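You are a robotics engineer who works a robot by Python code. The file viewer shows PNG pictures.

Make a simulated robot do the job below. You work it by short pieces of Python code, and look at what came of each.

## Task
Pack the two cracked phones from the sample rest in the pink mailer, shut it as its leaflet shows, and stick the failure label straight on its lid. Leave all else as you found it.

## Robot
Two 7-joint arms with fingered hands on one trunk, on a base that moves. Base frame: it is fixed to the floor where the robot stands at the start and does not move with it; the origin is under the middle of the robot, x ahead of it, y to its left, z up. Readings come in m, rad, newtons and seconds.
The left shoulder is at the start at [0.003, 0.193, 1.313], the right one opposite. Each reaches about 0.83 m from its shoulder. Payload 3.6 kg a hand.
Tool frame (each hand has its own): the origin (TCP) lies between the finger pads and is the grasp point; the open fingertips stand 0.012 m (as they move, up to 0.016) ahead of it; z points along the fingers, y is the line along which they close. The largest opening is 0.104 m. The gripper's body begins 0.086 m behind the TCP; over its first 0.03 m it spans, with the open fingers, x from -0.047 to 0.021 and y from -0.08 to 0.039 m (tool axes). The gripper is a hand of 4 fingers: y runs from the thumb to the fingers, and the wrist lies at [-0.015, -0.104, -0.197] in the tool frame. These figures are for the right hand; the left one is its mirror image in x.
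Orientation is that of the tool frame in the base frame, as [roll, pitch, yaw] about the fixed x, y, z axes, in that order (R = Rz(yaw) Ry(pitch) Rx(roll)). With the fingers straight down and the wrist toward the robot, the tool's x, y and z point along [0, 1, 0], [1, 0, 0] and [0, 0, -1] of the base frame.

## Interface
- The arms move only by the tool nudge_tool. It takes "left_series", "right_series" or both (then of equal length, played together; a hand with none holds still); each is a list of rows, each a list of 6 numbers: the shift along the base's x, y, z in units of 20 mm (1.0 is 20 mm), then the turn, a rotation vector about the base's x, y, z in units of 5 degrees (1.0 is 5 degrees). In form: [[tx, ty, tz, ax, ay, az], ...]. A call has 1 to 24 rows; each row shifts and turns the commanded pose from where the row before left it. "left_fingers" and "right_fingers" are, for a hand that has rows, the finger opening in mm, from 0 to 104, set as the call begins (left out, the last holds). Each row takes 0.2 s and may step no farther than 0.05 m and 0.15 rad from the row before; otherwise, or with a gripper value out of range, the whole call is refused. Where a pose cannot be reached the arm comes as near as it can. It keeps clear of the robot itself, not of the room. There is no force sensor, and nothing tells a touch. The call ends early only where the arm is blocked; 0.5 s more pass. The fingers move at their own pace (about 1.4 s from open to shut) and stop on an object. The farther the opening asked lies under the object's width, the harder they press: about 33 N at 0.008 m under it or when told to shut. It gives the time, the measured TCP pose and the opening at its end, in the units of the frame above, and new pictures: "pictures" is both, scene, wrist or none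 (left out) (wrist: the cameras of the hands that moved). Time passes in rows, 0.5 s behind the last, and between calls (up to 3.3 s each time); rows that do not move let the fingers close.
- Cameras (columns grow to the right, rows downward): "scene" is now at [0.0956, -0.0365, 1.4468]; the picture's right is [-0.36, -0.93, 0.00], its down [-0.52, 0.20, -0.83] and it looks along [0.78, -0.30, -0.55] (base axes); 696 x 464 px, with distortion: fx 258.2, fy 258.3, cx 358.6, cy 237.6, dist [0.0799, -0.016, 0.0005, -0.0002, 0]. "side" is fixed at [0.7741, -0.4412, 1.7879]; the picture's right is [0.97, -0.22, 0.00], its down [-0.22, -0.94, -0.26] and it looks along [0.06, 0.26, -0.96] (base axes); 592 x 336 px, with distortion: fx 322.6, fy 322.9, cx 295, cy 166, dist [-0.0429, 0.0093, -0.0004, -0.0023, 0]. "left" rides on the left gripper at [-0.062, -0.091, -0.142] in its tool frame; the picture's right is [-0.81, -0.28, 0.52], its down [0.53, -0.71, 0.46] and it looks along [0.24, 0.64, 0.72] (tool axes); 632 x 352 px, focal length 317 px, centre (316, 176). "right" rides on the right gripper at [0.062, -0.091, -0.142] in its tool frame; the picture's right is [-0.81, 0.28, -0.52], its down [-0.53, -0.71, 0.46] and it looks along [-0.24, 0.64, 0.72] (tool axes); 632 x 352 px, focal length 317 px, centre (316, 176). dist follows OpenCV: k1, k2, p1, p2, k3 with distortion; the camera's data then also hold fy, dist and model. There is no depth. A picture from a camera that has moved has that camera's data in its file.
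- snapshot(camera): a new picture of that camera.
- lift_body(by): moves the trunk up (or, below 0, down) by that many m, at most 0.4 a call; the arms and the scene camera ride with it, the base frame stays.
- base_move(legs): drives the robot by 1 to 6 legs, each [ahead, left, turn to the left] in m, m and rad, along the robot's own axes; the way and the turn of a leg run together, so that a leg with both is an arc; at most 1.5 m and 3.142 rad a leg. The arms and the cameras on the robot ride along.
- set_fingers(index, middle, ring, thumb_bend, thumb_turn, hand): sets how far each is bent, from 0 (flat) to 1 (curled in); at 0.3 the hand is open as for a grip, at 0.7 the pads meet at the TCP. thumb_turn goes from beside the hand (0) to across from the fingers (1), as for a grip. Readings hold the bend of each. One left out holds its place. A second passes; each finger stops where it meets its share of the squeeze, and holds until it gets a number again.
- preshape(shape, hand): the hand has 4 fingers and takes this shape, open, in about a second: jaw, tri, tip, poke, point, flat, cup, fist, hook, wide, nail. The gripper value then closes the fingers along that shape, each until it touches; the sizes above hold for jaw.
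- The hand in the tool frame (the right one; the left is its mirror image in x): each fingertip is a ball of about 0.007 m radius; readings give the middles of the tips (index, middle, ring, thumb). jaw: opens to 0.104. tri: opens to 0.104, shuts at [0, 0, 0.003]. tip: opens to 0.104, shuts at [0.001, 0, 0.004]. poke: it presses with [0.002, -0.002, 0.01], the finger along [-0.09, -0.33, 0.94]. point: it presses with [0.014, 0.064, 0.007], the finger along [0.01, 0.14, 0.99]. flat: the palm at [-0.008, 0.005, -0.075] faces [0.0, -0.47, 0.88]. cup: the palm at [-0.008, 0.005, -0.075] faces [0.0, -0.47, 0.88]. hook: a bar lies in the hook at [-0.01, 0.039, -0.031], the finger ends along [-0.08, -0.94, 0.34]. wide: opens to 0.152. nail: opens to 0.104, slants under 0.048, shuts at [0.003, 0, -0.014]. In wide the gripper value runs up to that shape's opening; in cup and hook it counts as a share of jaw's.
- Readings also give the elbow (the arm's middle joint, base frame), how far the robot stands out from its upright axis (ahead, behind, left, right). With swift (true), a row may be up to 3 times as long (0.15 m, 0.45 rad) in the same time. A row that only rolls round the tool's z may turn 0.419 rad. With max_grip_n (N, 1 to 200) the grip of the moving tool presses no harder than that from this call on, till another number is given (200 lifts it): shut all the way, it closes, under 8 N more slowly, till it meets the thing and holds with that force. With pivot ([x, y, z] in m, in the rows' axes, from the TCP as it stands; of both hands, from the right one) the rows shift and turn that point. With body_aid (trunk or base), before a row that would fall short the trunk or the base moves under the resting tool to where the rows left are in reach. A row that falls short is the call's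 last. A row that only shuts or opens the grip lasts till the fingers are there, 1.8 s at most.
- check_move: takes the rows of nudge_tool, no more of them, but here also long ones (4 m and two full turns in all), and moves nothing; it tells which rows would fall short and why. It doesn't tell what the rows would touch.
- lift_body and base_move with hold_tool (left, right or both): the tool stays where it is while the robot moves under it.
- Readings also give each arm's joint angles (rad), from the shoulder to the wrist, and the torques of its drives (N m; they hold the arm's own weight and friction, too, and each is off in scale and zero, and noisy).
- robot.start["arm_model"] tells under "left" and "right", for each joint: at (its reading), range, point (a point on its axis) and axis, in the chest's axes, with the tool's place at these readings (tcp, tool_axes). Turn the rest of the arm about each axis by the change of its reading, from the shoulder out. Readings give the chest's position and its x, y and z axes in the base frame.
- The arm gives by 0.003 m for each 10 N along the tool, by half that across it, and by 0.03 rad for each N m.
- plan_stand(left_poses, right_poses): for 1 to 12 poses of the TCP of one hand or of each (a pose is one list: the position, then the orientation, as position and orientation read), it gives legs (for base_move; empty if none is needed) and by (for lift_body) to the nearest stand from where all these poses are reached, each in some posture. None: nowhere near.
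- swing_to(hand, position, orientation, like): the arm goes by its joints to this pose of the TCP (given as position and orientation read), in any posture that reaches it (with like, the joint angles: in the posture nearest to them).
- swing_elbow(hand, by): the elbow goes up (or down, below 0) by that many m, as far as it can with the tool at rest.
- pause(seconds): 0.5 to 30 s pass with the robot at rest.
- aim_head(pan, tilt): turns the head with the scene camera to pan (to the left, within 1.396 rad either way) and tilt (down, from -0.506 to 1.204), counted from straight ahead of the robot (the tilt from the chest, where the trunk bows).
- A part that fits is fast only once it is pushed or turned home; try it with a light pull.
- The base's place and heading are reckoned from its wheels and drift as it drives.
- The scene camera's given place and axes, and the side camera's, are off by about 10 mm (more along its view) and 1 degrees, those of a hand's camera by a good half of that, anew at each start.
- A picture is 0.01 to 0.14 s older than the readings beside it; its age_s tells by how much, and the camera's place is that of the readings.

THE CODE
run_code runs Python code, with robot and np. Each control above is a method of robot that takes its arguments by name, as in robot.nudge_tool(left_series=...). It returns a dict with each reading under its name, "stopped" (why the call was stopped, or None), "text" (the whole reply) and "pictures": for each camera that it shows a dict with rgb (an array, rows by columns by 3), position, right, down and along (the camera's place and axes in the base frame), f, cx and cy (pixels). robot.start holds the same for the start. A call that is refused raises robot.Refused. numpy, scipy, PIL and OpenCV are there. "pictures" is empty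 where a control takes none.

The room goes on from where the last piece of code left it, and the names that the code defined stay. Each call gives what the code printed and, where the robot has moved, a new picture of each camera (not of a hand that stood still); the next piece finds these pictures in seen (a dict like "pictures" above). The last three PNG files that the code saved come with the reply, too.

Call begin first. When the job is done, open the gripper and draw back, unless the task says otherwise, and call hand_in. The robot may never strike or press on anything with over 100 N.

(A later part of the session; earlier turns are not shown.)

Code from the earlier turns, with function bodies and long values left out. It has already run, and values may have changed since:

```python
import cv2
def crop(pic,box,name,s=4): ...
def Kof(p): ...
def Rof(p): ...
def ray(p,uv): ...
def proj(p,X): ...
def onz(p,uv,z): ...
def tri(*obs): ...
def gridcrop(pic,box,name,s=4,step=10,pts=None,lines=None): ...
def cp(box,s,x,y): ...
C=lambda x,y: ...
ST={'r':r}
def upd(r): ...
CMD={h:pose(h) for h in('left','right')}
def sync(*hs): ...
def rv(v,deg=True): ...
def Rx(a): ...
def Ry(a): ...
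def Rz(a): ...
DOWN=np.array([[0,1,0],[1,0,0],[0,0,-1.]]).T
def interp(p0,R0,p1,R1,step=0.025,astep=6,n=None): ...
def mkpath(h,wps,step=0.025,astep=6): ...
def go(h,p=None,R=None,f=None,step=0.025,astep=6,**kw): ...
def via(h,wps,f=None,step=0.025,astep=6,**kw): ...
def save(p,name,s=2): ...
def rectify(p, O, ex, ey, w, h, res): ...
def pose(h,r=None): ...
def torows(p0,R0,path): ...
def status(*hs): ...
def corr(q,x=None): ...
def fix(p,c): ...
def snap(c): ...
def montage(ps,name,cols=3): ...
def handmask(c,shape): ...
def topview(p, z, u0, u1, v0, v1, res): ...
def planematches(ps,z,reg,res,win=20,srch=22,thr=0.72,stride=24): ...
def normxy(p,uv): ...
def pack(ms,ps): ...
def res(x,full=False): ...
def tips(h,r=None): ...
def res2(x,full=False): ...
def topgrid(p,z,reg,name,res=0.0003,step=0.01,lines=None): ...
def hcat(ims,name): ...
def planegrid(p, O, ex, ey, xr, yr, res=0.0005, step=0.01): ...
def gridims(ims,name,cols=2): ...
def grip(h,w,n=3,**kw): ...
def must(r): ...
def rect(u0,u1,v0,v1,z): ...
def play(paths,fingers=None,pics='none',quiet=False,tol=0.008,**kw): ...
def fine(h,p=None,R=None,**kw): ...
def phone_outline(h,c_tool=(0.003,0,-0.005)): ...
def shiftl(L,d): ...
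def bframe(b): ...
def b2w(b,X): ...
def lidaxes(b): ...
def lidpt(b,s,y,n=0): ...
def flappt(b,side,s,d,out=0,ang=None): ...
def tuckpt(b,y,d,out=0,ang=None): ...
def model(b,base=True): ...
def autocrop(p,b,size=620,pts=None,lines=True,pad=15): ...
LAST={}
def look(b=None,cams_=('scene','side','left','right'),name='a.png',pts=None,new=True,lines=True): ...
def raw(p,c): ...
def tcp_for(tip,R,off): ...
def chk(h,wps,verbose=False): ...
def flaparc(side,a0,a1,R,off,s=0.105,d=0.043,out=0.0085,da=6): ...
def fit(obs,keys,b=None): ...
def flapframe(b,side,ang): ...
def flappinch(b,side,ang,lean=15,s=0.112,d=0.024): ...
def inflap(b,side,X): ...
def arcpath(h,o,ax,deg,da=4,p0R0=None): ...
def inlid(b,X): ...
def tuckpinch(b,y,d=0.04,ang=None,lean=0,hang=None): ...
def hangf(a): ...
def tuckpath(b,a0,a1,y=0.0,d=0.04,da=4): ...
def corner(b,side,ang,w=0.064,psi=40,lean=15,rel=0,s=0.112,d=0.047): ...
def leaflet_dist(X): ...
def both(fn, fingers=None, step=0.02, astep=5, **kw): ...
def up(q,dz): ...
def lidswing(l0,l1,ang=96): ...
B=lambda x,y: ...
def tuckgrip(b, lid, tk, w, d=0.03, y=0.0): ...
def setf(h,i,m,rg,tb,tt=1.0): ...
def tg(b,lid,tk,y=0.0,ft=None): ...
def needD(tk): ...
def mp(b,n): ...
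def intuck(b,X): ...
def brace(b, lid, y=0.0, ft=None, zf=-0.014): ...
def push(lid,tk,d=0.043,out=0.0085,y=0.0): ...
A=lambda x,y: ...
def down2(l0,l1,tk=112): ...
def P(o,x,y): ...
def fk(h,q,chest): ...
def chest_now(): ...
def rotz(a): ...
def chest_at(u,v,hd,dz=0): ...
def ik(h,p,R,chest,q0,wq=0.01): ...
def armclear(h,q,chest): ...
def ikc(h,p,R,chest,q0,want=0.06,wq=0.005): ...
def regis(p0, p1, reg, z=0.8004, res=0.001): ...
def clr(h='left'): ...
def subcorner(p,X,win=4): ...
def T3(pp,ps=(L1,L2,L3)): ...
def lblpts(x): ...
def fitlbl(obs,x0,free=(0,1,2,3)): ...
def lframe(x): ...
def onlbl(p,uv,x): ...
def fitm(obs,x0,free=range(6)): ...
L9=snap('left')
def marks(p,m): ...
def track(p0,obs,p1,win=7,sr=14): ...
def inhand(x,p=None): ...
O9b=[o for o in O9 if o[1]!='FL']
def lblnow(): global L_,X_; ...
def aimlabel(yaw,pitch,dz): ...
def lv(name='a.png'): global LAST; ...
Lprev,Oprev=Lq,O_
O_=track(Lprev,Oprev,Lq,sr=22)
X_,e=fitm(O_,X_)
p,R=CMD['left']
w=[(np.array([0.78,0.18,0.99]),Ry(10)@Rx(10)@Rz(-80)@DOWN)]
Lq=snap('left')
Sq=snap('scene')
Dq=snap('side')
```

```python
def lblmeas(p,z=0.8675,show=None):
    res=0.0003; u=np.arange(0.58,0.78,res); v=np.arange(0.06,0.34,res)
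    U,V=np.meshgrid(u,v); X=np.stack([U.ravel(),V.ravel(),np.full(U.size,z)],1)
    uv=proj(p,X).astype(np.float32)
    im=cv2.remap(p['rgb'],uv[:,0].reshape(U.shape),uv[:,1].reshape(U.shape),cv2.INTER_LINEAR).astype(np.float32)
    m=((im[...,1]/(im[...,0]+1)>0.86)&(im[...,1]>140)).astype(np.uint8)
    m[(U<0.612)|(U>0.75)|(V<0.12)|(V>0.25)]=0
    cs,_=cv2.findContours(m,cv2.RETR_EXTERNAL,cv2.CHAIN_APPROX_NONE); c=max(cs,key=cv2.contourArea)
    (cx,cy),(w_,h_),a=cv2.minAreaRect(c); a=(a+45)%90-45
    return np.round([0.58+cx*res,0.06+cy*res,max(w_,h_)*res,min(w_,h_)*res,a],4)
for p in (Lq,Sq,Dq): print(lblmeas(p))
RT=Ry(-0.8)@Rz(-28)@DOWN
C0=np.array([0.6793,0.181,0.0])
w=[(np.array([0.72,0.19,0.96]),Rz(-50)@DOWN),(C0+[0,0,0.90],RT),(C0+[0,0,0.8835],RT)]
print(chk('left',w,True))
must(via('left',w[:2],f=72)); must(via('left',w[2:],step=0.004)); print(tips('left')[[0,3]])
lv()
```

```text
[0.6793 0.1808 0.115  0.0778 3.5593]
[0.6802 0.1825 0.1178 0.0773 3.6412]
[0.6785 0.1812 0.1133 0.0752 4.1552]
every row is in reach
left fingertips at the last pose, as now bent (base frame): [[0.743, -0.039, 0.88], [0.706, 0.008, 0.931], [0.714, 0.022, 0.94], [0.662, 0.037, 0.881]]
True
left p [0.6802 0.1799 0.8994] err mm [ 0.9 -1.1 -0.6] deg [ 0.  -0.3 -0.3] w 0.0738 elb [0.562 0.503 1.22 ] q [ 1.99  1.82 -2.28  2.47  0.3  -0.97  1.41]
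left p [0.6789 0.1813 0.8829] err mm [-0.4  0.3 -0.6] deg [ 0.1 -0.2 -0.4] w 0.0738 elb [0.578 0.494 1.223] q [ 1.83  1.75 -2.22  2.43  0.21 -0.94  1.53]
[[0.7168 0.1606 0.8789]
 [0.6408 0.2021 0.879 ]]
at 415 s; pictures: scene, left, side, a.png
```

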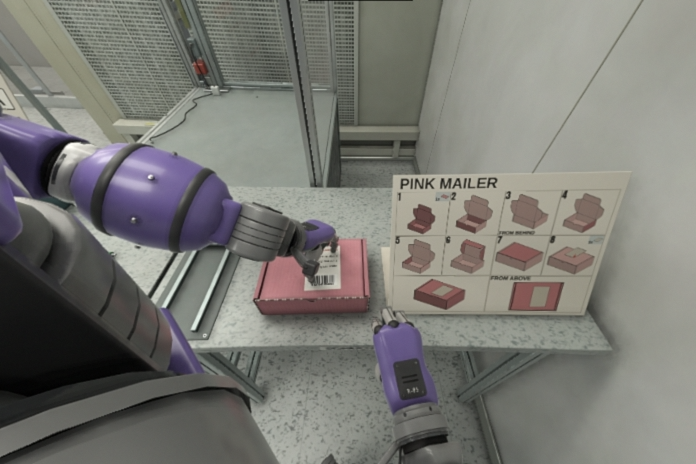

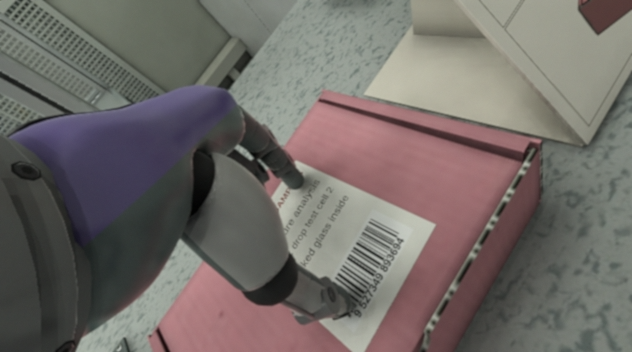

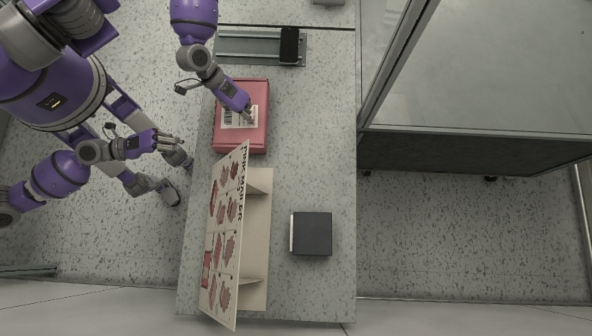

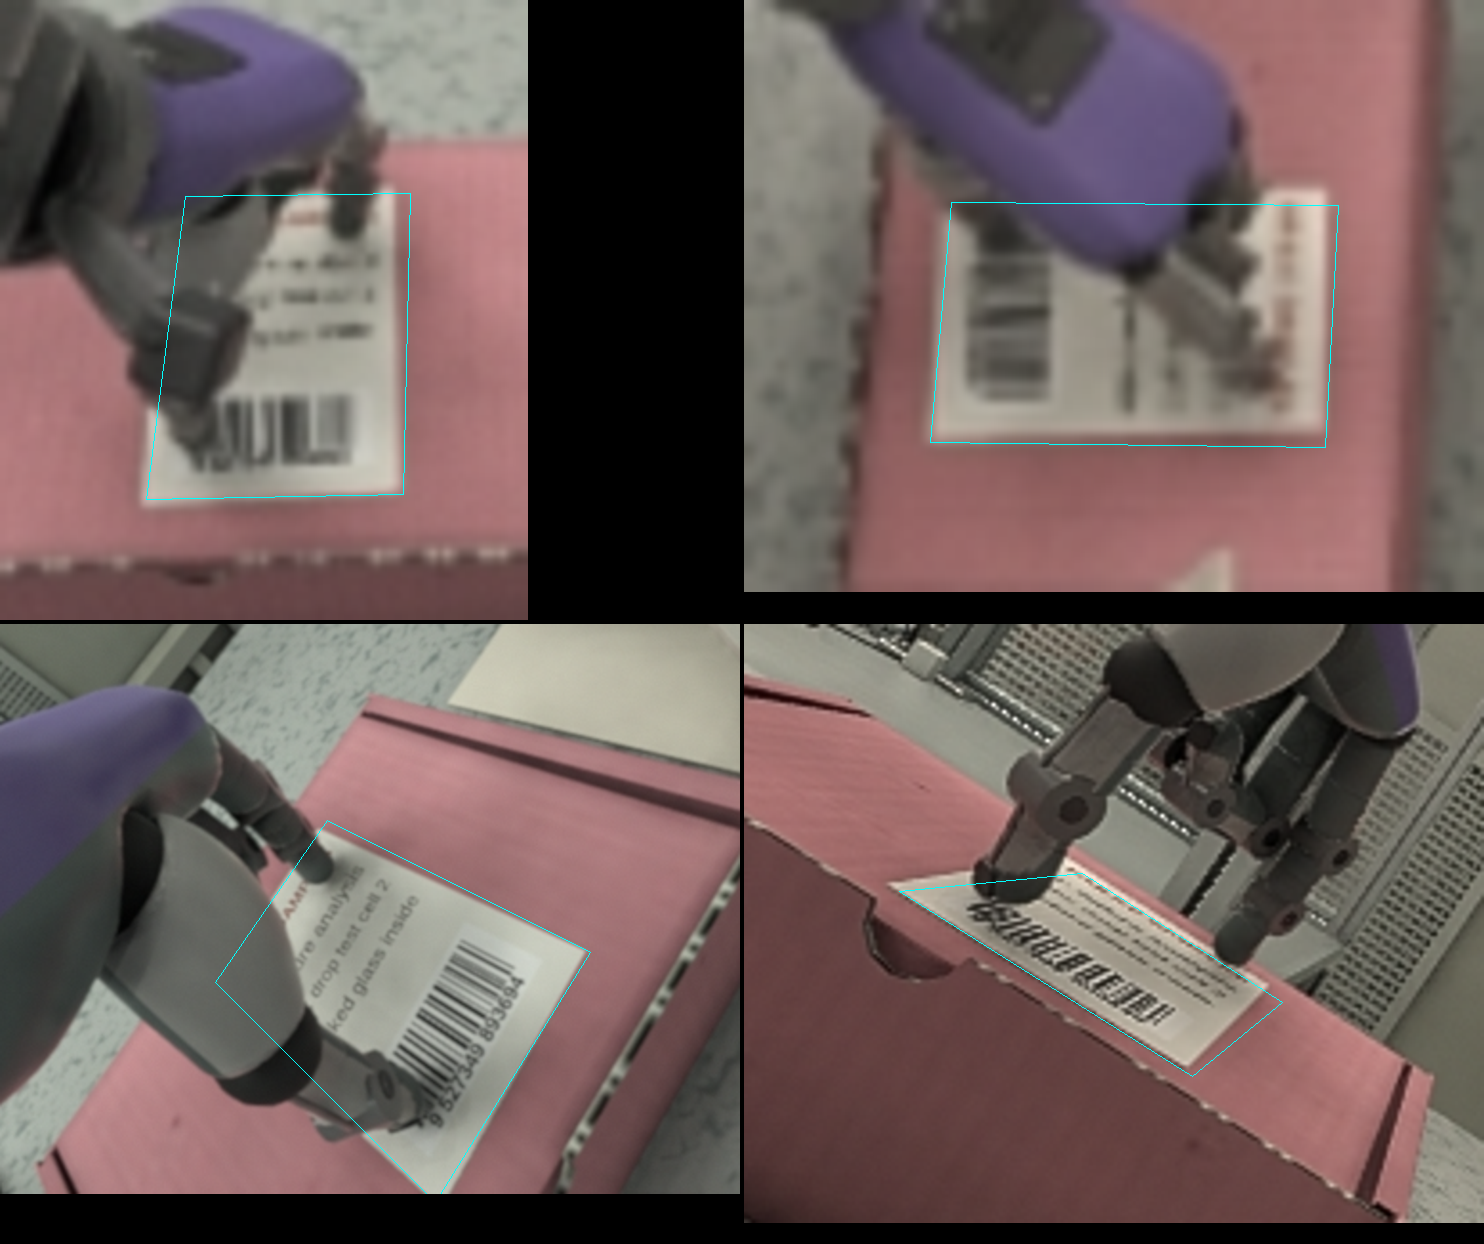

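```python
R0=LAST['right']
XL=np.array([0.6793-0.0571,0.1808-0.0035,0.8675,3.5,-0.8,0]); PL=lblpts(XL)
uvs={k:proj(R0,np.array([PL[k]]))[0] for k in ('FR','FL','BR')}
uvs['notch']=proj(R0,np.array([[0.600,0.198,0.858]]))[0]
uvs['bar']=proj(R0,np.array([[0.640,0.160,0.8675]]))[0]
OR=[(R0,k,v) for k,v in uvs.items() if k!='FL']
print(uvs)
def stroke(z):
    must(via('left',[(C0+[0,0,z+0.002],RT),(C0+[0,0,z],RT)],step=0.001))
    must(via('left',[(C0+[0.0005,-0.002,z],Rz(-2.2)@RT)],step=0.0006,astep=0.6))
    print(z,tips('left')[[0,3],2]); o=track(R0,OR,snap('right'),win=6,sr=10)
    return o
for z in (0.8812,0.8803,0.8795,0.8787):
    o=stroke(z)
    mv=max(np.linalg.norm(x[2]-uvs[x[1]]) for x in o if x[1]!='notch')
    if mv>0.9: print('moved'); break
    must(via('left',[(C0+[0.0005,-0.002,z+0.003],Rz(-2.2)@RT),(C0+[0,0,z+0.003],RT)],step=0.003))
lv()
```

```text
{'FR': array([205.4216, 226.7034]), 'FL': array([122.2808, 175.5015]), 'BR': array([227.1528, 204.8172]), 'notch': array([120.9754, 199.9104]), 'bar': array([189.9882, 210.5108])}
left p [0.6795 0.1814 0.8815] err mm [0.2 0.4 0.3] deg [ 0.1 -0.2 -0.4] w 0.0738 elb [0.58  0.494 1.225] q [ 1.83  1.74 -2.22  2.42  0.2  -0.93  1.54]
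left p [0.6801 0.1795 0.8813] err mm [0.3 0.5 0.1] deg [ 0.2 -0.2  0. ] w 0.0738 elb [0.578 0.492 1.225] q [ 1.83  1.75 -2.22  2.42  0.21 -0.91  1.51]
0.8812 [0.8773 0.8774]
FR [ 1. -1.] 1.0; BR [ 1.25 -0.5 ] 0.91; notch [ 1. -1.] 0.98; bar [ 1. -1.] 0.99; 
moved
at 417 s; pictures: scene, side, a.png
```

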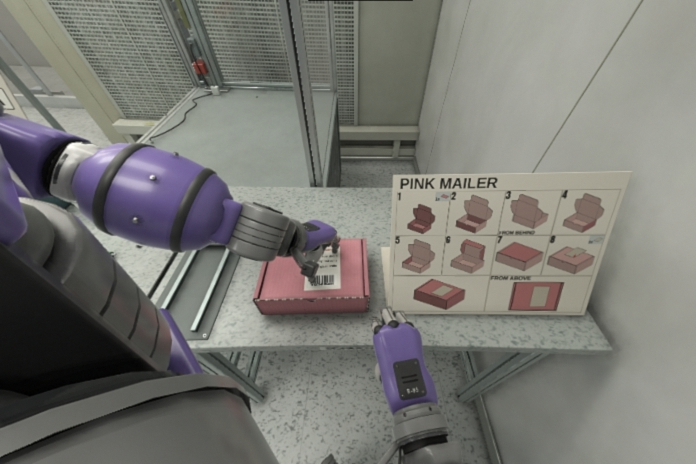

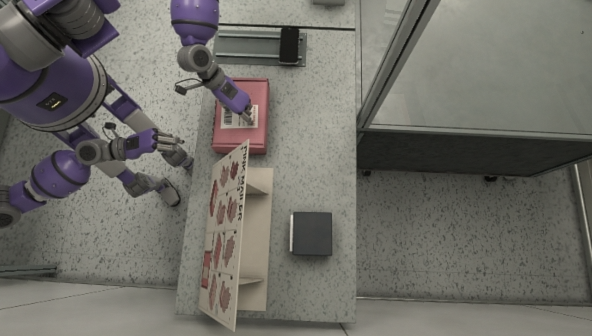

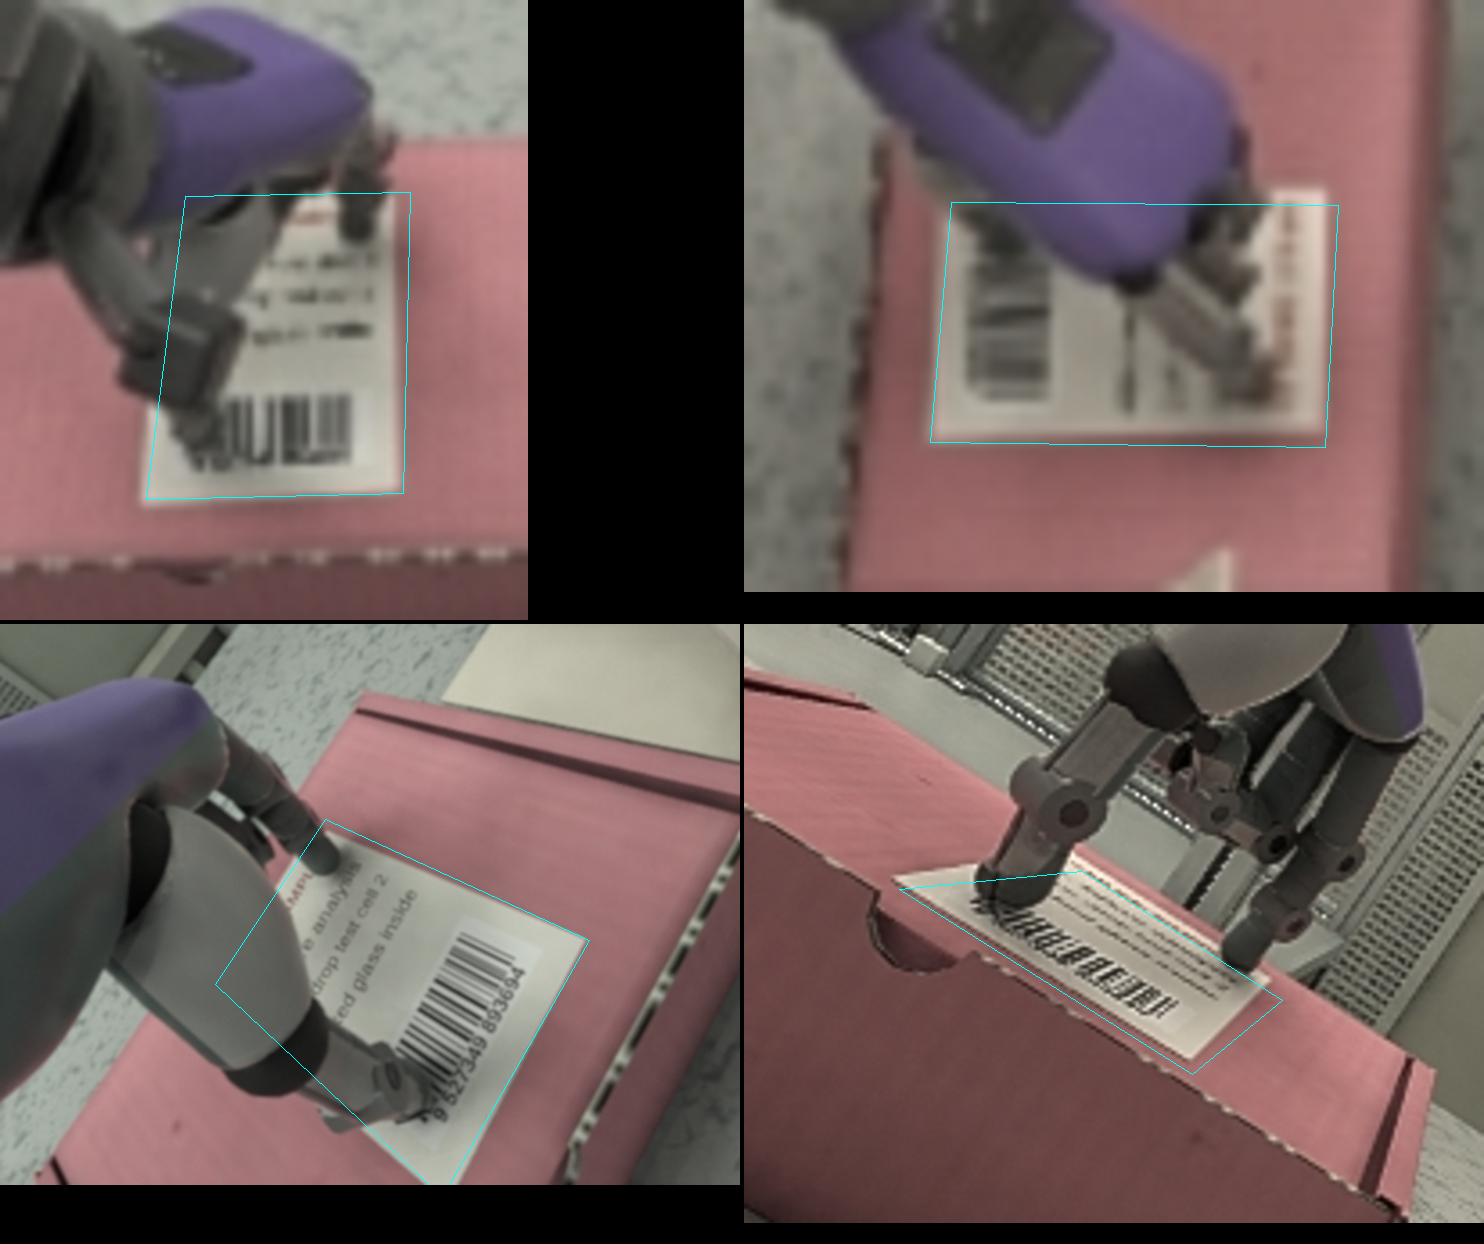

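```python
z=0.8812
for zn in (0.8803,0.8795,0.8787,0.8779):
    must(via('left',[(C0+[0.0005,-0.002,z+0.003],Rz(-2.2)@RT),(C0+[0,0,z+0.003],RT)],step=0.003))
    z=zn; o=stroke(z)
    dd={x[1]:x[2]-uvs[x[1]] for x in o}
    mv=max(np.linalg.norm(dd[k]-dd['notch']) for k in dd if k in('FR','bar'))
    if mv>0.7 or np.linalg.norm(dd['notch']-[1,-1])>1.5: print('moved',mv); break
lv()
```

```text
left p [0.6795 0.1808 0.8831] err mm [ 0.2 -0.2 -1.1] deg [-0.  -0.3 -0.3] w 0.0738 elb [0.578 0.492 1.225] q [ 1.83  1.75 -2.21  2.43  0.21 -0.94  1.53]
left p [0.6805 0.1814 0.8814] err mm [1.2 0.4 1.1] deg [-0.1 -0.4 -0.2] w 0.0738 elb [0.578 0.49  1.224] q [ 1.83  1.74 -2.22  2.42  0.19 -0.94  1.55]
left p [0.6802 0.1786 0.8803] err mm [ 0.4 -0.4  0. ] deg [-0.1 -0.1  0.1] w 0.0734 elb [0.579 0.492 1.229] q [ 1.82  1.74 -2.21  2.42  0.2  -0.9   1.52]
0.8803 [0.8763 0.8767]
FR [ 1. -1.] 1.0; BR [ 1.  -0.5] 0.94; notch [ 1.25 -0.75] 0.97; bar [ 1.   -0.75] 0.96; 
left p [0.681  0.1804 0.8832] err mm [ 1.7 -0.6 -0.1] deg [-0.2  0.1 -0. ] w 0.0729 elb [0.578 0.494 1.224] q [ 1.82  1.75 -2.2   2.43  0.21 -0.93  1.54]
left p [0.6796 0.18   0.8805] err mm [ 0.3 -1.   1. ] deg [-0.3 -0.1 -0.3] w 0.0732 elb [0.58  0.487 1.224] q [ 1.82  1.74 -2.21  2.42  0.2  -0.92  1.55]
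left p [0.6797 0.1785 0.8803] err mm [-0.1 -0.5  0.8] deg [-0.3 -0.3 -0.1] w 0.0755 elb [0.577 0.491 1.225] q [ 1.81  1.75 -2.21  2.42  0.19 -0.89  1.52]
0.8795 [0.8765 0.877 ]
FR [ 1. -1.] 1.0; BR [ 1.5  -0.25] 0.86; notch [ 1.5  -0.75] 0.97; bar [ 1.   -0.75] 0.95; 
left p [0.6792 0.1806 0.8836] err mm [-0.1 -0.4  1.1] deg [-0.1 -0.1 -0.2] w 0.0714 elb [0.577 0.491 1.225] q [ 1.81  1.74 -2.2   2.43  0.21 -0.93  1.54]
left p [0.6785 0.1802 0.8795] err mm [-0.8 -0.8  0.8] deg [-0.2 -0.2 -0.3] w 0.0731 elb [0.579 0.489 1.227] q [ 1.81  1.74 -2.21  2.42  0.18 -0.93  1.56]
left p [0.6801 0.1795 0.88  ] err mm [0.3 0.5 1.3] deg [-0.2 -0.2  0. ] w 0.0749 elb [0.578 0.493 1.226] q [ 1.8   1.74 -2.2   2.42  0.19 -0.9   1.52]
0.8787 [0.8765 0.8768]
FR [ 1. -1.] 1.0; BR [ 1.  -0.5] 0.96; notch [ 1.25 -0.75] 0.98; bar [ 1.   -0.75] 0.94; 
left p [0.6785 0.1826 0.882 ] err mm [-0.8  1.6  0.3] deg [-0.2 -0.  -0.1] w 0.0744 elb [0.578 0.492 1.226] q [ 1.8   1.74 -2.2   2.43  0.19 -0.93  1.56]
left p [0.6795 0.1795 0.8798] err mm [ 0.2 -1.5  1.9] deg [-0.2 -0.4 -0. ] w 0.0701 elb [0.581 0.49  1.227] q [ 1.8   1.74 -2.2   2.42  0.18 -0.93  1.57]
left p [0.6808 0.1789 0.8798] err mm [ 1.  -0.1  1.9] deg [ 0.1 -0.5  0.3] w 0.0725 elb [0.581 0.491 1.225] q [ 1.79  1.74 -2.19  2.42  0.19 -0.91  1.53]
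0.8779 [0.8785 0.8765]
FR [ 1. -1.] 1.0; BR [ 1.5  -0.25] 0.85; notch [ 1.25 -0.75] 0.97; bar [ 1.   -0.75] 0.97;
at 429 s; pictures: scene, side, a.png
```

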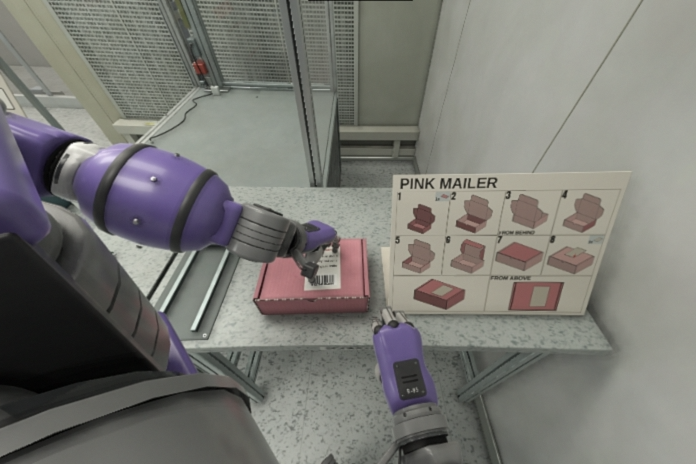

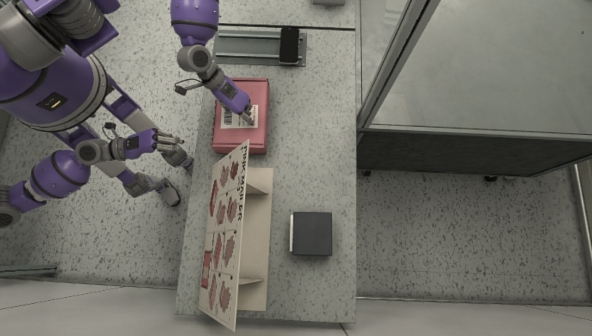

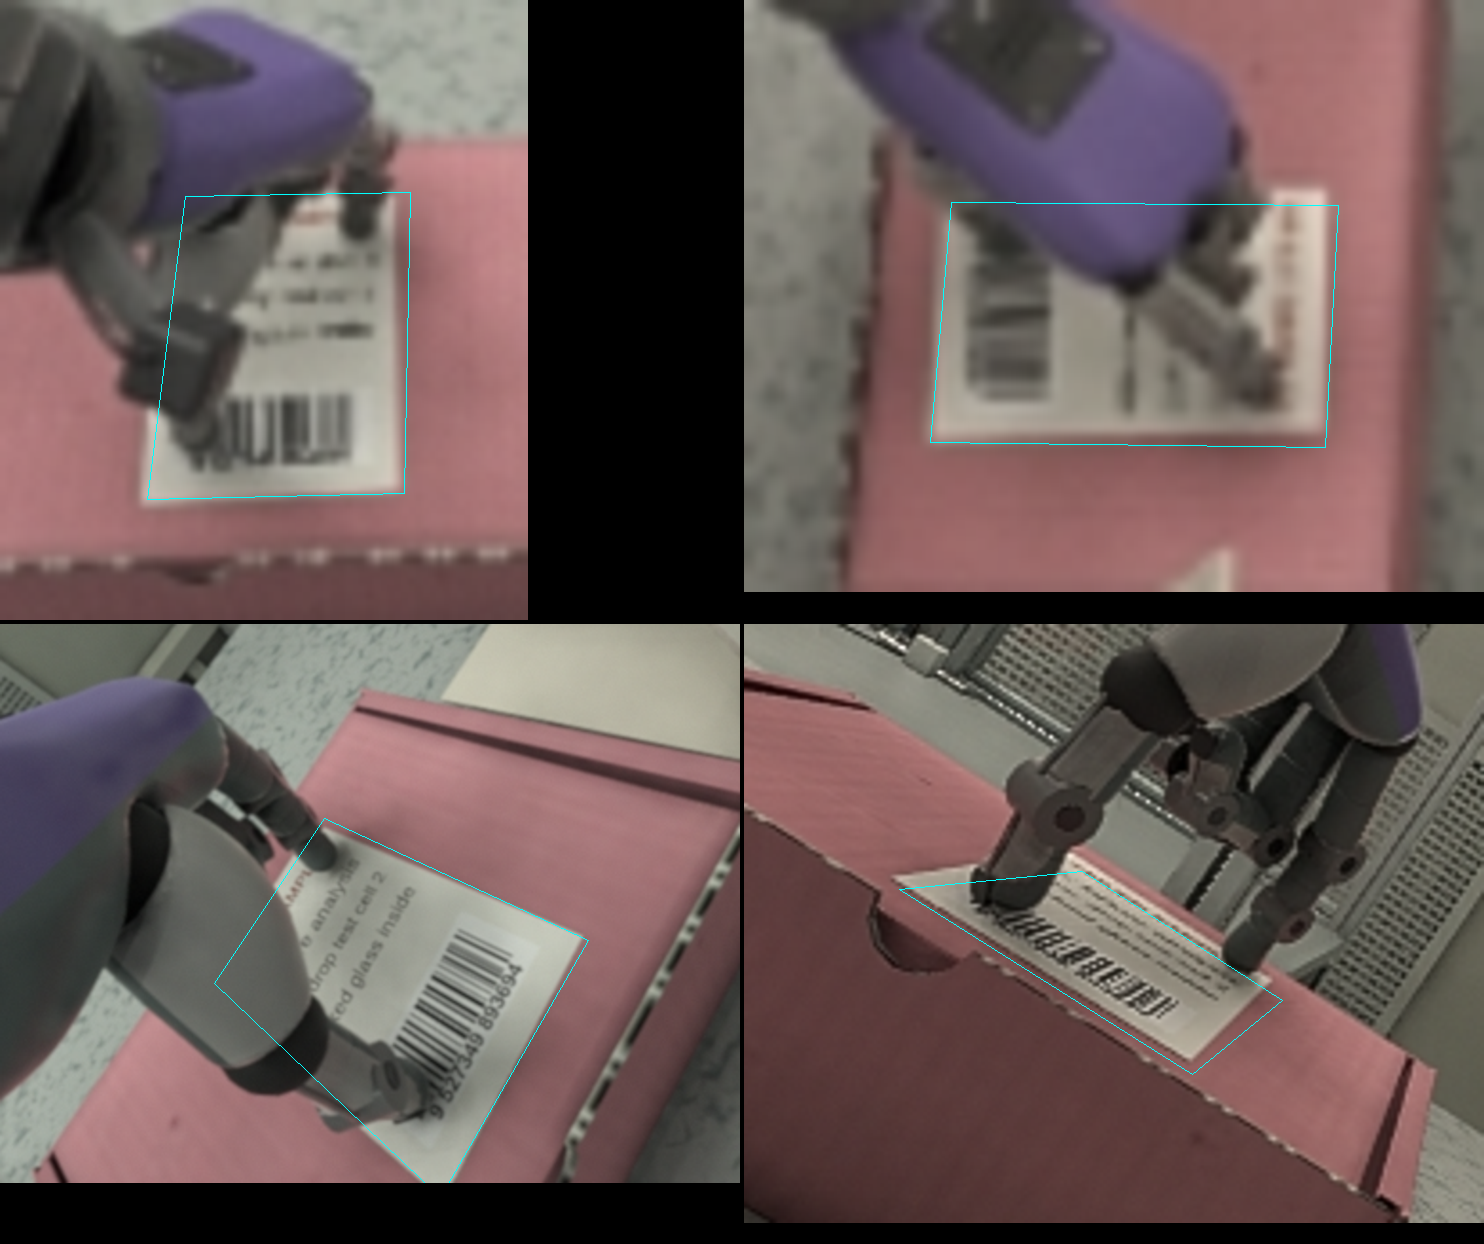

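```python
def hold(h,n):
    p,R=CMD[h]; return play({h:[(p,R)]*n},quiet=True)
p,R=CMD['left']
must(via('left',[(np.array([p[0],p[1],0.8765]),R)],step=0.001)); upd(robot.pause(seconds=1.0)); print(pose('left')[0])
must(via('left',[(np.array([p[0],p[1],0.895]),R)],step=0.005))
RQ=Ry(3)@Rz(-86.5)@DOWN
ex=np.array([np.cos(np.radians(3.5)),np.sin(np.radians(3.5)),0])
w=[(C0+ex*0.044+[0,0,0.895],RQ)]
print(chk('left',w+[(C0-ex*0.044+[0,0,0.876],RQ)],True))
must(via('left',w,f=40))
for x in (0.044,0.0,-0.044):
    c=C0+ex*x; zc=0.8805+x*0.01
    must(via('left',[(c+[0,0,0.892],RQ)],step=0.015))
    must(via('left',[(c+[0,0,zc+0.002],RQ)],step=0.004)); 
    via('left',[(c+[0,0,zc-0.0045],RQ)],step=0.0015); upd(robot.pause(seconds=1.0)); print('pressed',pose('left')[0],tips('left')[[0,3]].round(4).tolist())
    if x==0.0: lv('b.png')
    must(via('left',[(c+[0,0,0.892],RQ)],step=0.005))
lv()
```

```text
left p [0.6807 0.1796 0.8802] err mm [0.9 0.6 3.7] deg [-0.2 -0.3 -0.1] w 0.0691 elb [0.581 0.491 1.225] q [ 1.79  1.74 -2.19  2.41  0.19 -0.9   1.53]
[0.6808 0.1798 0.8804]
left p [0.6804 0.1796 0.8942] err mm [ 0.6  0.6 -0.8] deg [ 0.1 -0.   0.2] w 0.0738 elb [0.574 0.498 1.23 ] q [ 1.79  1.78 -2.13  2.45  0.27 -0.91  1.46]
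every row is in reach
left fingertips at the last pose, as now bent (base frame): [[0.651, -0.034, 0.872], [0.672, 0.01, 0.922], [0.689, 0.009, 0.93], [0.669, 0.051, 0.873]]
True
left p [0.723  0.1824 0.896 ] err mm [-0.2 -1.2  1. ] deg [ 0.1 -0.1  0.3] w 0.0416 elb [0.59  0.48  1.249] q [ 1.43  1.72 -1.63  1.92  2.08 -0.54 -0.94]
left p [0.7235 0.1844 0.8909] err mm [ 0.3  0.8 -1.1] deg [ 0.1 -0.1  0.3] w 0.0416 elb [0.594 0.483 1.245] q [ 1.42  1.72 -1.64  1.92  2.08 -0.53 -0.94]
left p [0.7235 0.1846 0.8826] err mm [ 0.2  1.  -0.3] deg [ 0.1 -0.1 -0.1] w 0.0416 elb [0.596 0.477 1.243] q [ 1.42  1.7  -1.66  1.9   2.11 -0.52 -0.99]
left p [0.7239 0.1841 0.8818] err mm [0.7 0.4 5.4] deg [-0.5 -0.2 -0.2] w 0.0401 elb [0.598 0.477 1.241] q [ 1.42  1.69 -1.66  1.89  2.13 -0.51 -1.02]
pressed [0.724  0.1846 0.8823] [[0.725, 0.1583, 0.8781], [0.7225, 0.2122, 0.8783]]
left p [0.7238 0.1856 0.8916] err mm [ 0.6  1.9 -0.4] deg [ 0.1 -0.1 -0.3] w 0.0425 elb [0.594 0.48  1.246] q [ 1.42  1.71 -1.63  1.92  2.09 -0.54 -0.96]
left p [0.6799 0.1814 0.8929] err mm [0.6 0.4 0.9] deg [ 0.1 -0.2 -0.2] w 0.0399 elb [0.582 0.487 1.258] q [ 1.35  1.78 -1.63  2.09  1.94 -0.44 -0.81]
left p [0.6803 0.1805 0.8832] err mm [ 1.  -0.5  0.7] deg [ 0.1 -0.1 -0.4] w 0.0399 elb [0.585 0.484 1.254] q [ 1.34  1.76 -1.64  2.07  1.94 -0.42 -0.82]
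left p [0.6788 0.1796 0.8798] err mm [-0.5 -1.4  3.8] deg [-0.2 -0.1 -0.2] w 0.0396 elb [0.585 0.487 1.252] q [ 1.34  1.75 -1.65  2.06  1.96 -0.4  -0.84]
pressed [0.6789 0.1795 0.88  ] [[0.68, 0.1535, 0.8762], [0.6773, 0.2076, 0.8762]]
left p [0.6798 0.1804 0.8922] err mm [ 0.5 -0.6  0.2] deg [ 0.  -0.2 -0.4] w 0.0414 elb [0.578 0.493 1.249] q [ 1.45  1.78 -1.7   2.09  1.91 -0.46 -0.78]
left p [0.635  0.177  0.8925] err mm [-0.4 -1.3  0.5] deg [ 0.  -0.2 -0.3] w 0.0414 elb [0.57  0.499 1.265] q [ 1.36  1.83 -1.69  2.25  1.66 -0.37 -0.54]
left p [0.636  0.1781 0.8821] err mm [ 0.6 -0.2  0. ] deg [ 0.2 -0.1 -0.2] w 0.0414 elb [0.573 0.494 1.259] q [ 1.35  1.81 -1.71  2.23  1.66 -0.34 -0.56]
left p [0.6344 0.1775 0.8798] err mm [-1.  -0.8  4.2] deg [ 0.  -0.3 -0.3] w 0.0409 elb [0.577 0.495 1.256] q [ 1.34  1.8  -1.71  2.23  1.64 -0.33 -0.55]
pressed [0.6343 0.1776 0.8798] [[0.6352, 0.1515, 0.8759], [0.6327, 0.2057, 0.8759]]
left p [0.6357 0.179  0.8915] err mm [ 0.3  0.7 -0.5] deg [ 0.  -0.2 -0.2] w 0.0404 elb [0.57  0.499 1.264] q [ 1.35  1.83 -1.68  2.25  1.68 -0.36 -0.57]
at 451 s; pictures: scene, left, side, b.png, a.png
```

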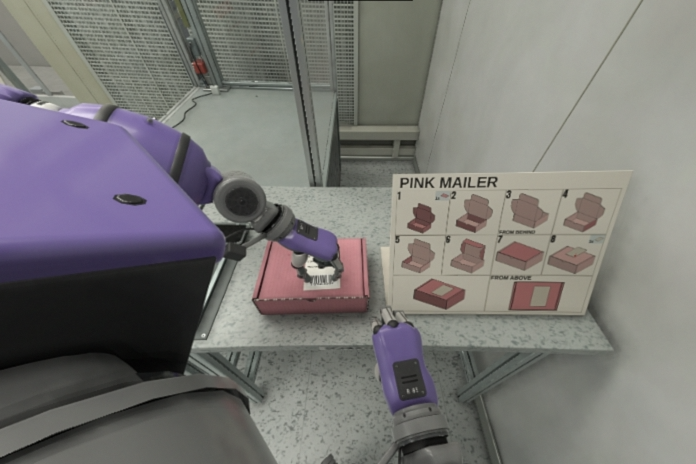

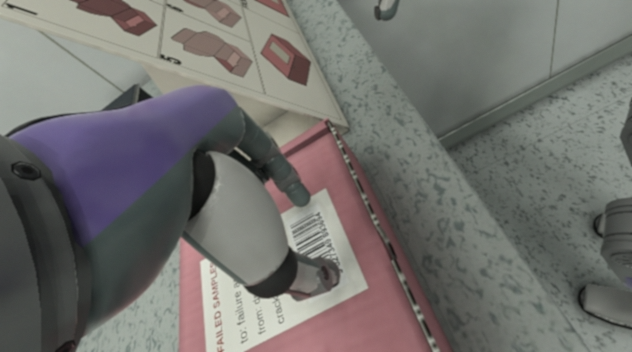

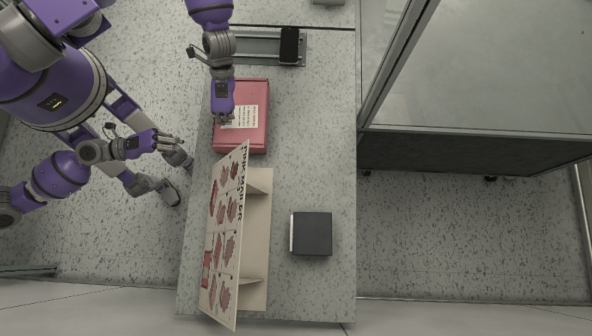

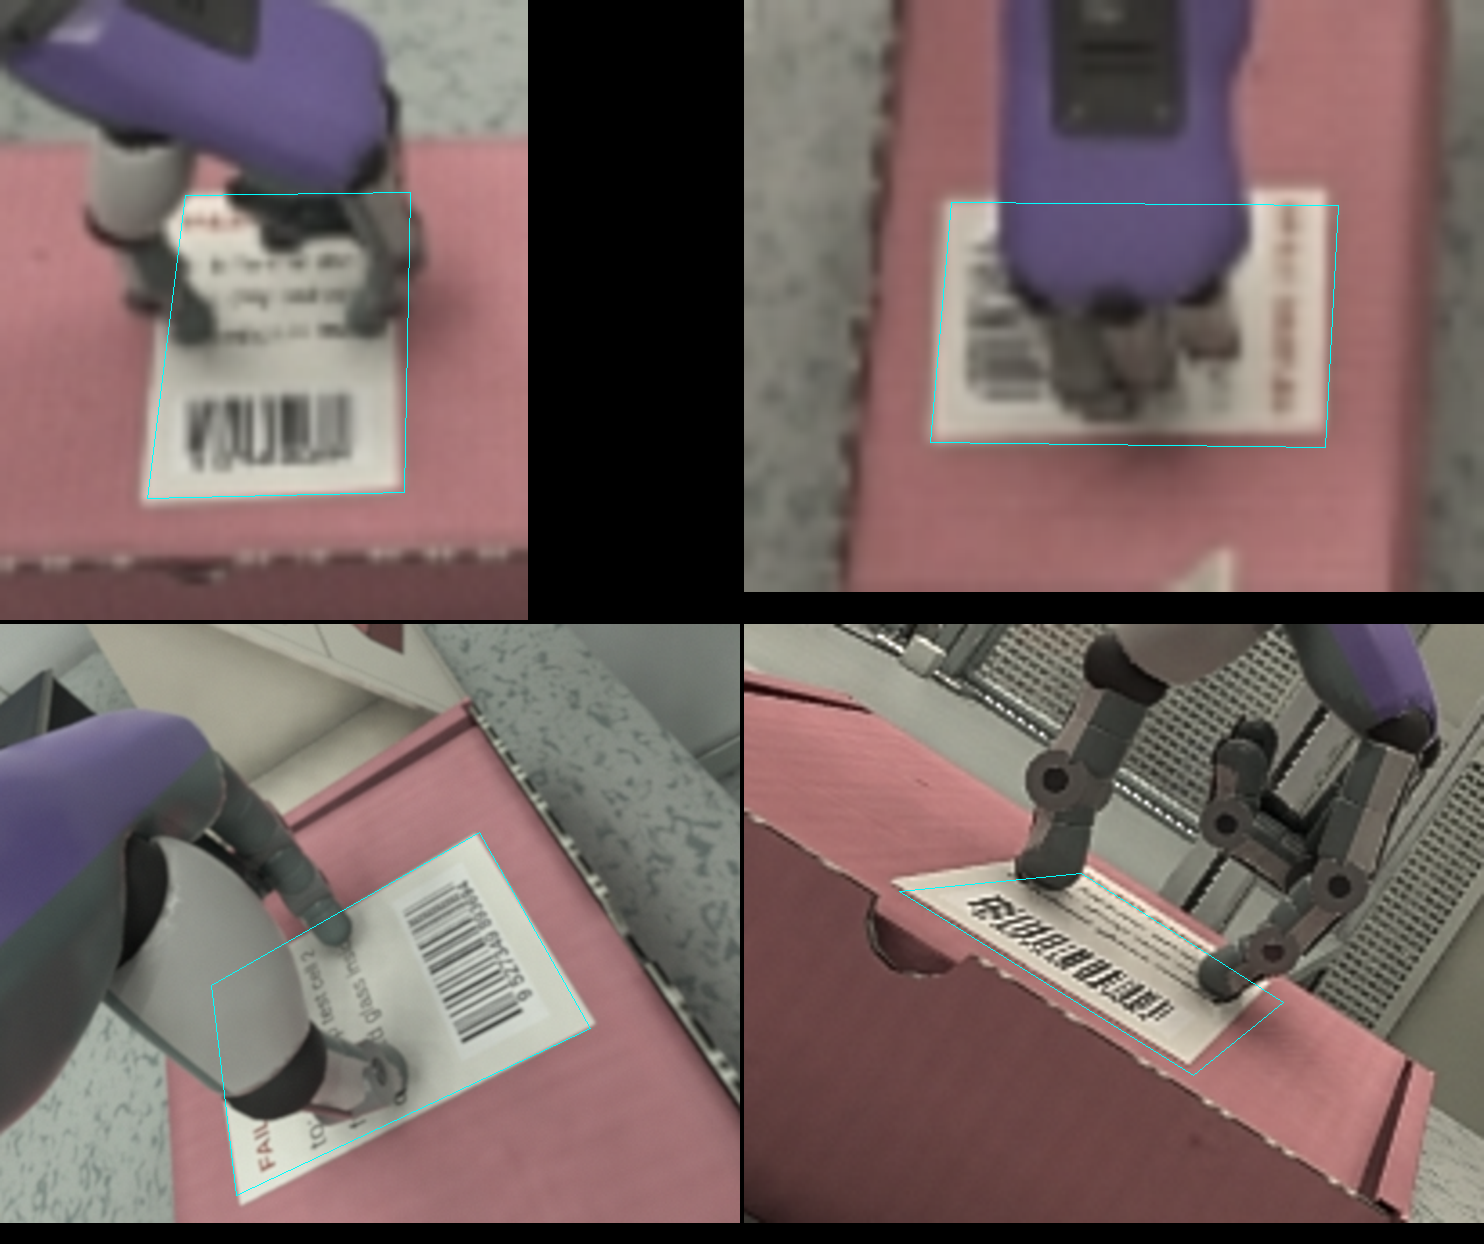

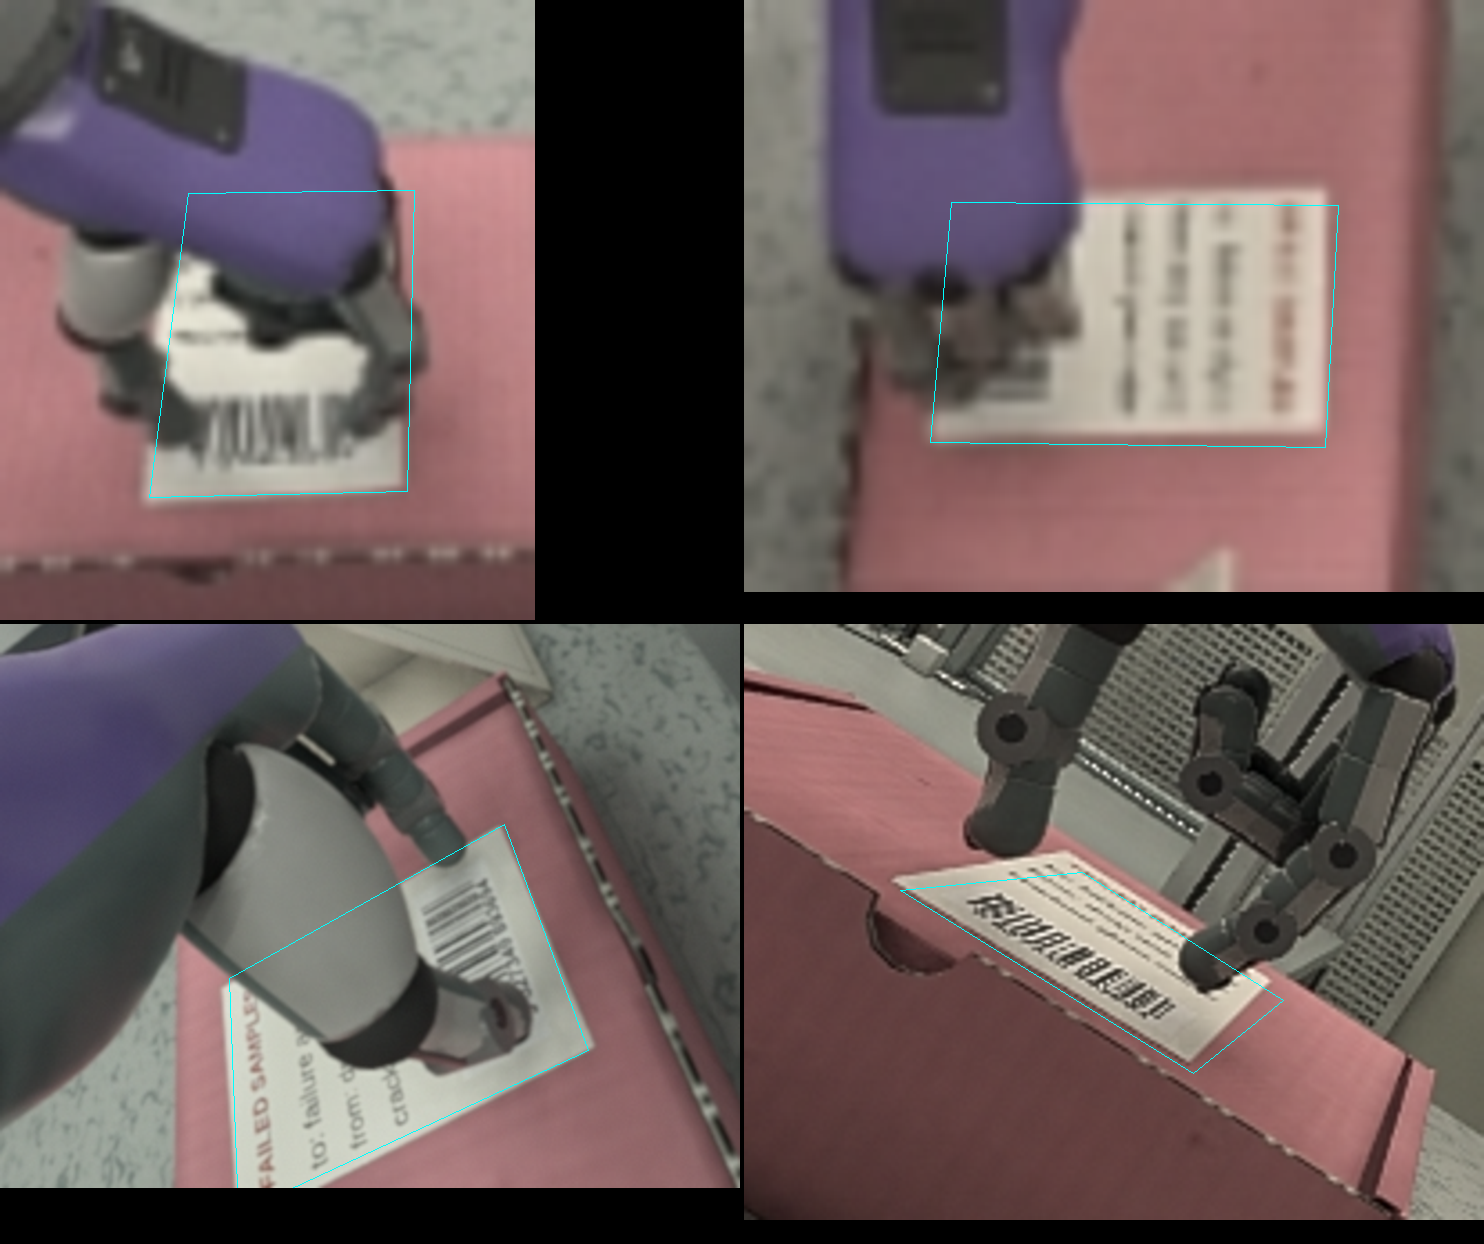

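```python
grip('left',6,4)
for x in (-0.04,0.0,0.04):
    c=C0+ex*x; zc=0.8803+max(x,0)*0.03
    must(via('left',[(c+[0,0,0.892],RQ)],step=0.015))
    must(via('left',[(c+[0,0,zc+0.002],RQ)],step=0.004)); 
    via('left',[(c+[0,0,zc-0.0048],RQ)],step=0.0015); upd(robot.pause(seconds=2.0)); print('pressed',pose('left')[0],tips('left')[[0,3]].round(4).tolist())
    must(via('left',[(c+[0,0,0.892],RQ)],step=0.005))
must(via('left',[(c+[0,0,0.93],RQ)],step=0.012))
w=[(np.array([0.78,0.20,1.0]),Ry(10)@Rx(14)@Rz(-75)@DOWN)]
if chk('left',w,True): must(via('left',w,f=100))
upd(robot.pause(seconds=5))
Lq=snap('left'); print(lblmeas(Lq))
topgrid(Lq,0.8675,(0.58,0.78,0.06,0.34),'b.png',res=0.00022)
look()
```

```text
left p [0.6384 0.1801 0.8915] err mm [-0.9  1.5 -0.5] deg [ 0.1 -0.1 -0.2] w 0.0047 elb [0.57  0.497 1.263] q [ 1.36  1.82 -1.68  2.24  1.7  -0.37 -0.59]
left p [0.6387 0.1786 0.8831] err mm [-0.6  0.   0.8] deg [ 0.1 -0.1 -0.2] w 0.0047 elb [0.574 0.496 1.258] q [ 1.34  1.8  -1.7   2.22  1.69 -0.35 -0.59]
left p [0.6393 0.1789 0.8799] err mm [-0.1  0.3  4.4] deg [ 0.1 -0.4 -0.2] w 0.006 elb [0.578 0.491 1.257] q [ 1.34  1.8  -1.7   2.21  1.68 -0.34 -0.58]
pressed [0.6389 0.1782 0.8795] [[0.6384, 0.1695, 0.8763], [0.6378, 0.1892, 0.8762]]
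left p [0.6413 0.1784 0.8913] err mm [ 1.9 -0.2 -0.7] deg [ 0.1 -0.2 -0.2] w 0.0073 elb [0.572 0.497 1.263] q [ 1.35  1.82 -1.67  2.23  1.7  -0.37 -0.59]
left p [0.6793 0.1799 0.8909] err mm [-0.  -1.1 -1.1] deg [ 0.1 -0.1 -0.3] w 0.0079 elb [0.58  0.49  1.252] q [ 1.4   1.78 -1.66  2.09  1.92 -0.45 -0.8 ]
left p [0.6796 0.1806 0.8809] err mm [ 0.3 -0.4 -1.4] deg [ 0.1 -0.1 -0.2] w 0.0079 elb [0.583 0.491 1.249] q [ 1.39  1.76 -1.68  2.07  1.93 -0.42 -0.82]
left p [0.6802 0.1788 0.8803] err mm [ 0.9 -2.2  4.8] deg [-0.1 -0.3 -0.1] w 0.0043 elb [0.585 0.487 1.25 ] q [ 1.39  1.76 -1.68  2.07  1.93 -0.42 -0.82]
pressed [0.6802 0.1793 0.8798] [[0.68, 0.1705, 0.8754], [0.6804, 0.189, 0.8771]]
left p [0.6795 0.1801 0.8918] err mm [ 0.2 -0.9 -0.2] deg [ 0.1 -0.2 -0.1] w 0.0065 elb [0.581 0.493 1.252] q [ 1.39  1.78 -1.66  2.09  1.92 -0.45 -0.8 ]
left p [0.7183 0.1827 0.8926] err mm [-0.9 -0.7  0.6] deg [ 0.1 -0.1 -0.3] w 0.0065 elb [0.587 0.485 1.247] q [ 1.44  1.73 -1.64  1.94  2.07 -0.54 -0.94]
left p [0.7191 0.1828 0.8846] err mm [-0.1 -0.6  1.1] deg [ 0.1 -0.1 -0.3] w 0.0065 elb [0.592 0.48  1.244] q [ 1.43  1.71 -1.66  1.92  2.09 -0.52 -0.96]
left p [0.7196 0.1807 0.8825] err mm [ 0.3 -2.8  5.8] deg [-0.2 -0.1 -0.2] w 0.0048 elb [0.597 0.48  1.243] q [ 1.43  1.7  -1.66  1.92  2.1  -0.51 -0.98]
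pressed [0.7185 0.1822 0.8836] [[0.7178, 0.1735, 0.8799], [0.7176, 0.1945, 0.8803]]
left p [0.7191 0.1836 0.8914] err mm [-0.1  0.1 -0.6] deg [ 0.1 -0.2 -0.4] w 0.0067 elb [0.592 0.481 1.244] q [ 1.43  1.72 -1.64  1.94  2.08 -0.53 -0.95]
left p [0.7204 0.184  0.9317] err mm [1.2 0.6 1.7] deg [ 0.1 -0.2 -0.3] w 0.0067 elb [0.578 0.493 1.254] q [ 1.45  1.79 -1.54  1.99  2.05 -0.63 -0.87]
every row is in reach
left fingertips at the last pose, as now bent (base frame): [[0.804, -0.017, 0.993], [0.819, -0.018, 1.044], [0.836, -0.018, 1.051], [0.805, 0.003, 1.0]]
left p [0.7807 0.1978 1.0009] err mm [ 0.7 -2.2  0.9] deg [-0.3  0.3  0.1] w 0.0971 elb [0.608 0.461 1.246] q [ 1.5   1.64 -1.23  1.77  1.84 -1.17 -0.44]
[0.6802 0.1809 0.1148 0.0777 3.5763]
at 479 s; pictures: scene, left, side, b.png, a.png
```

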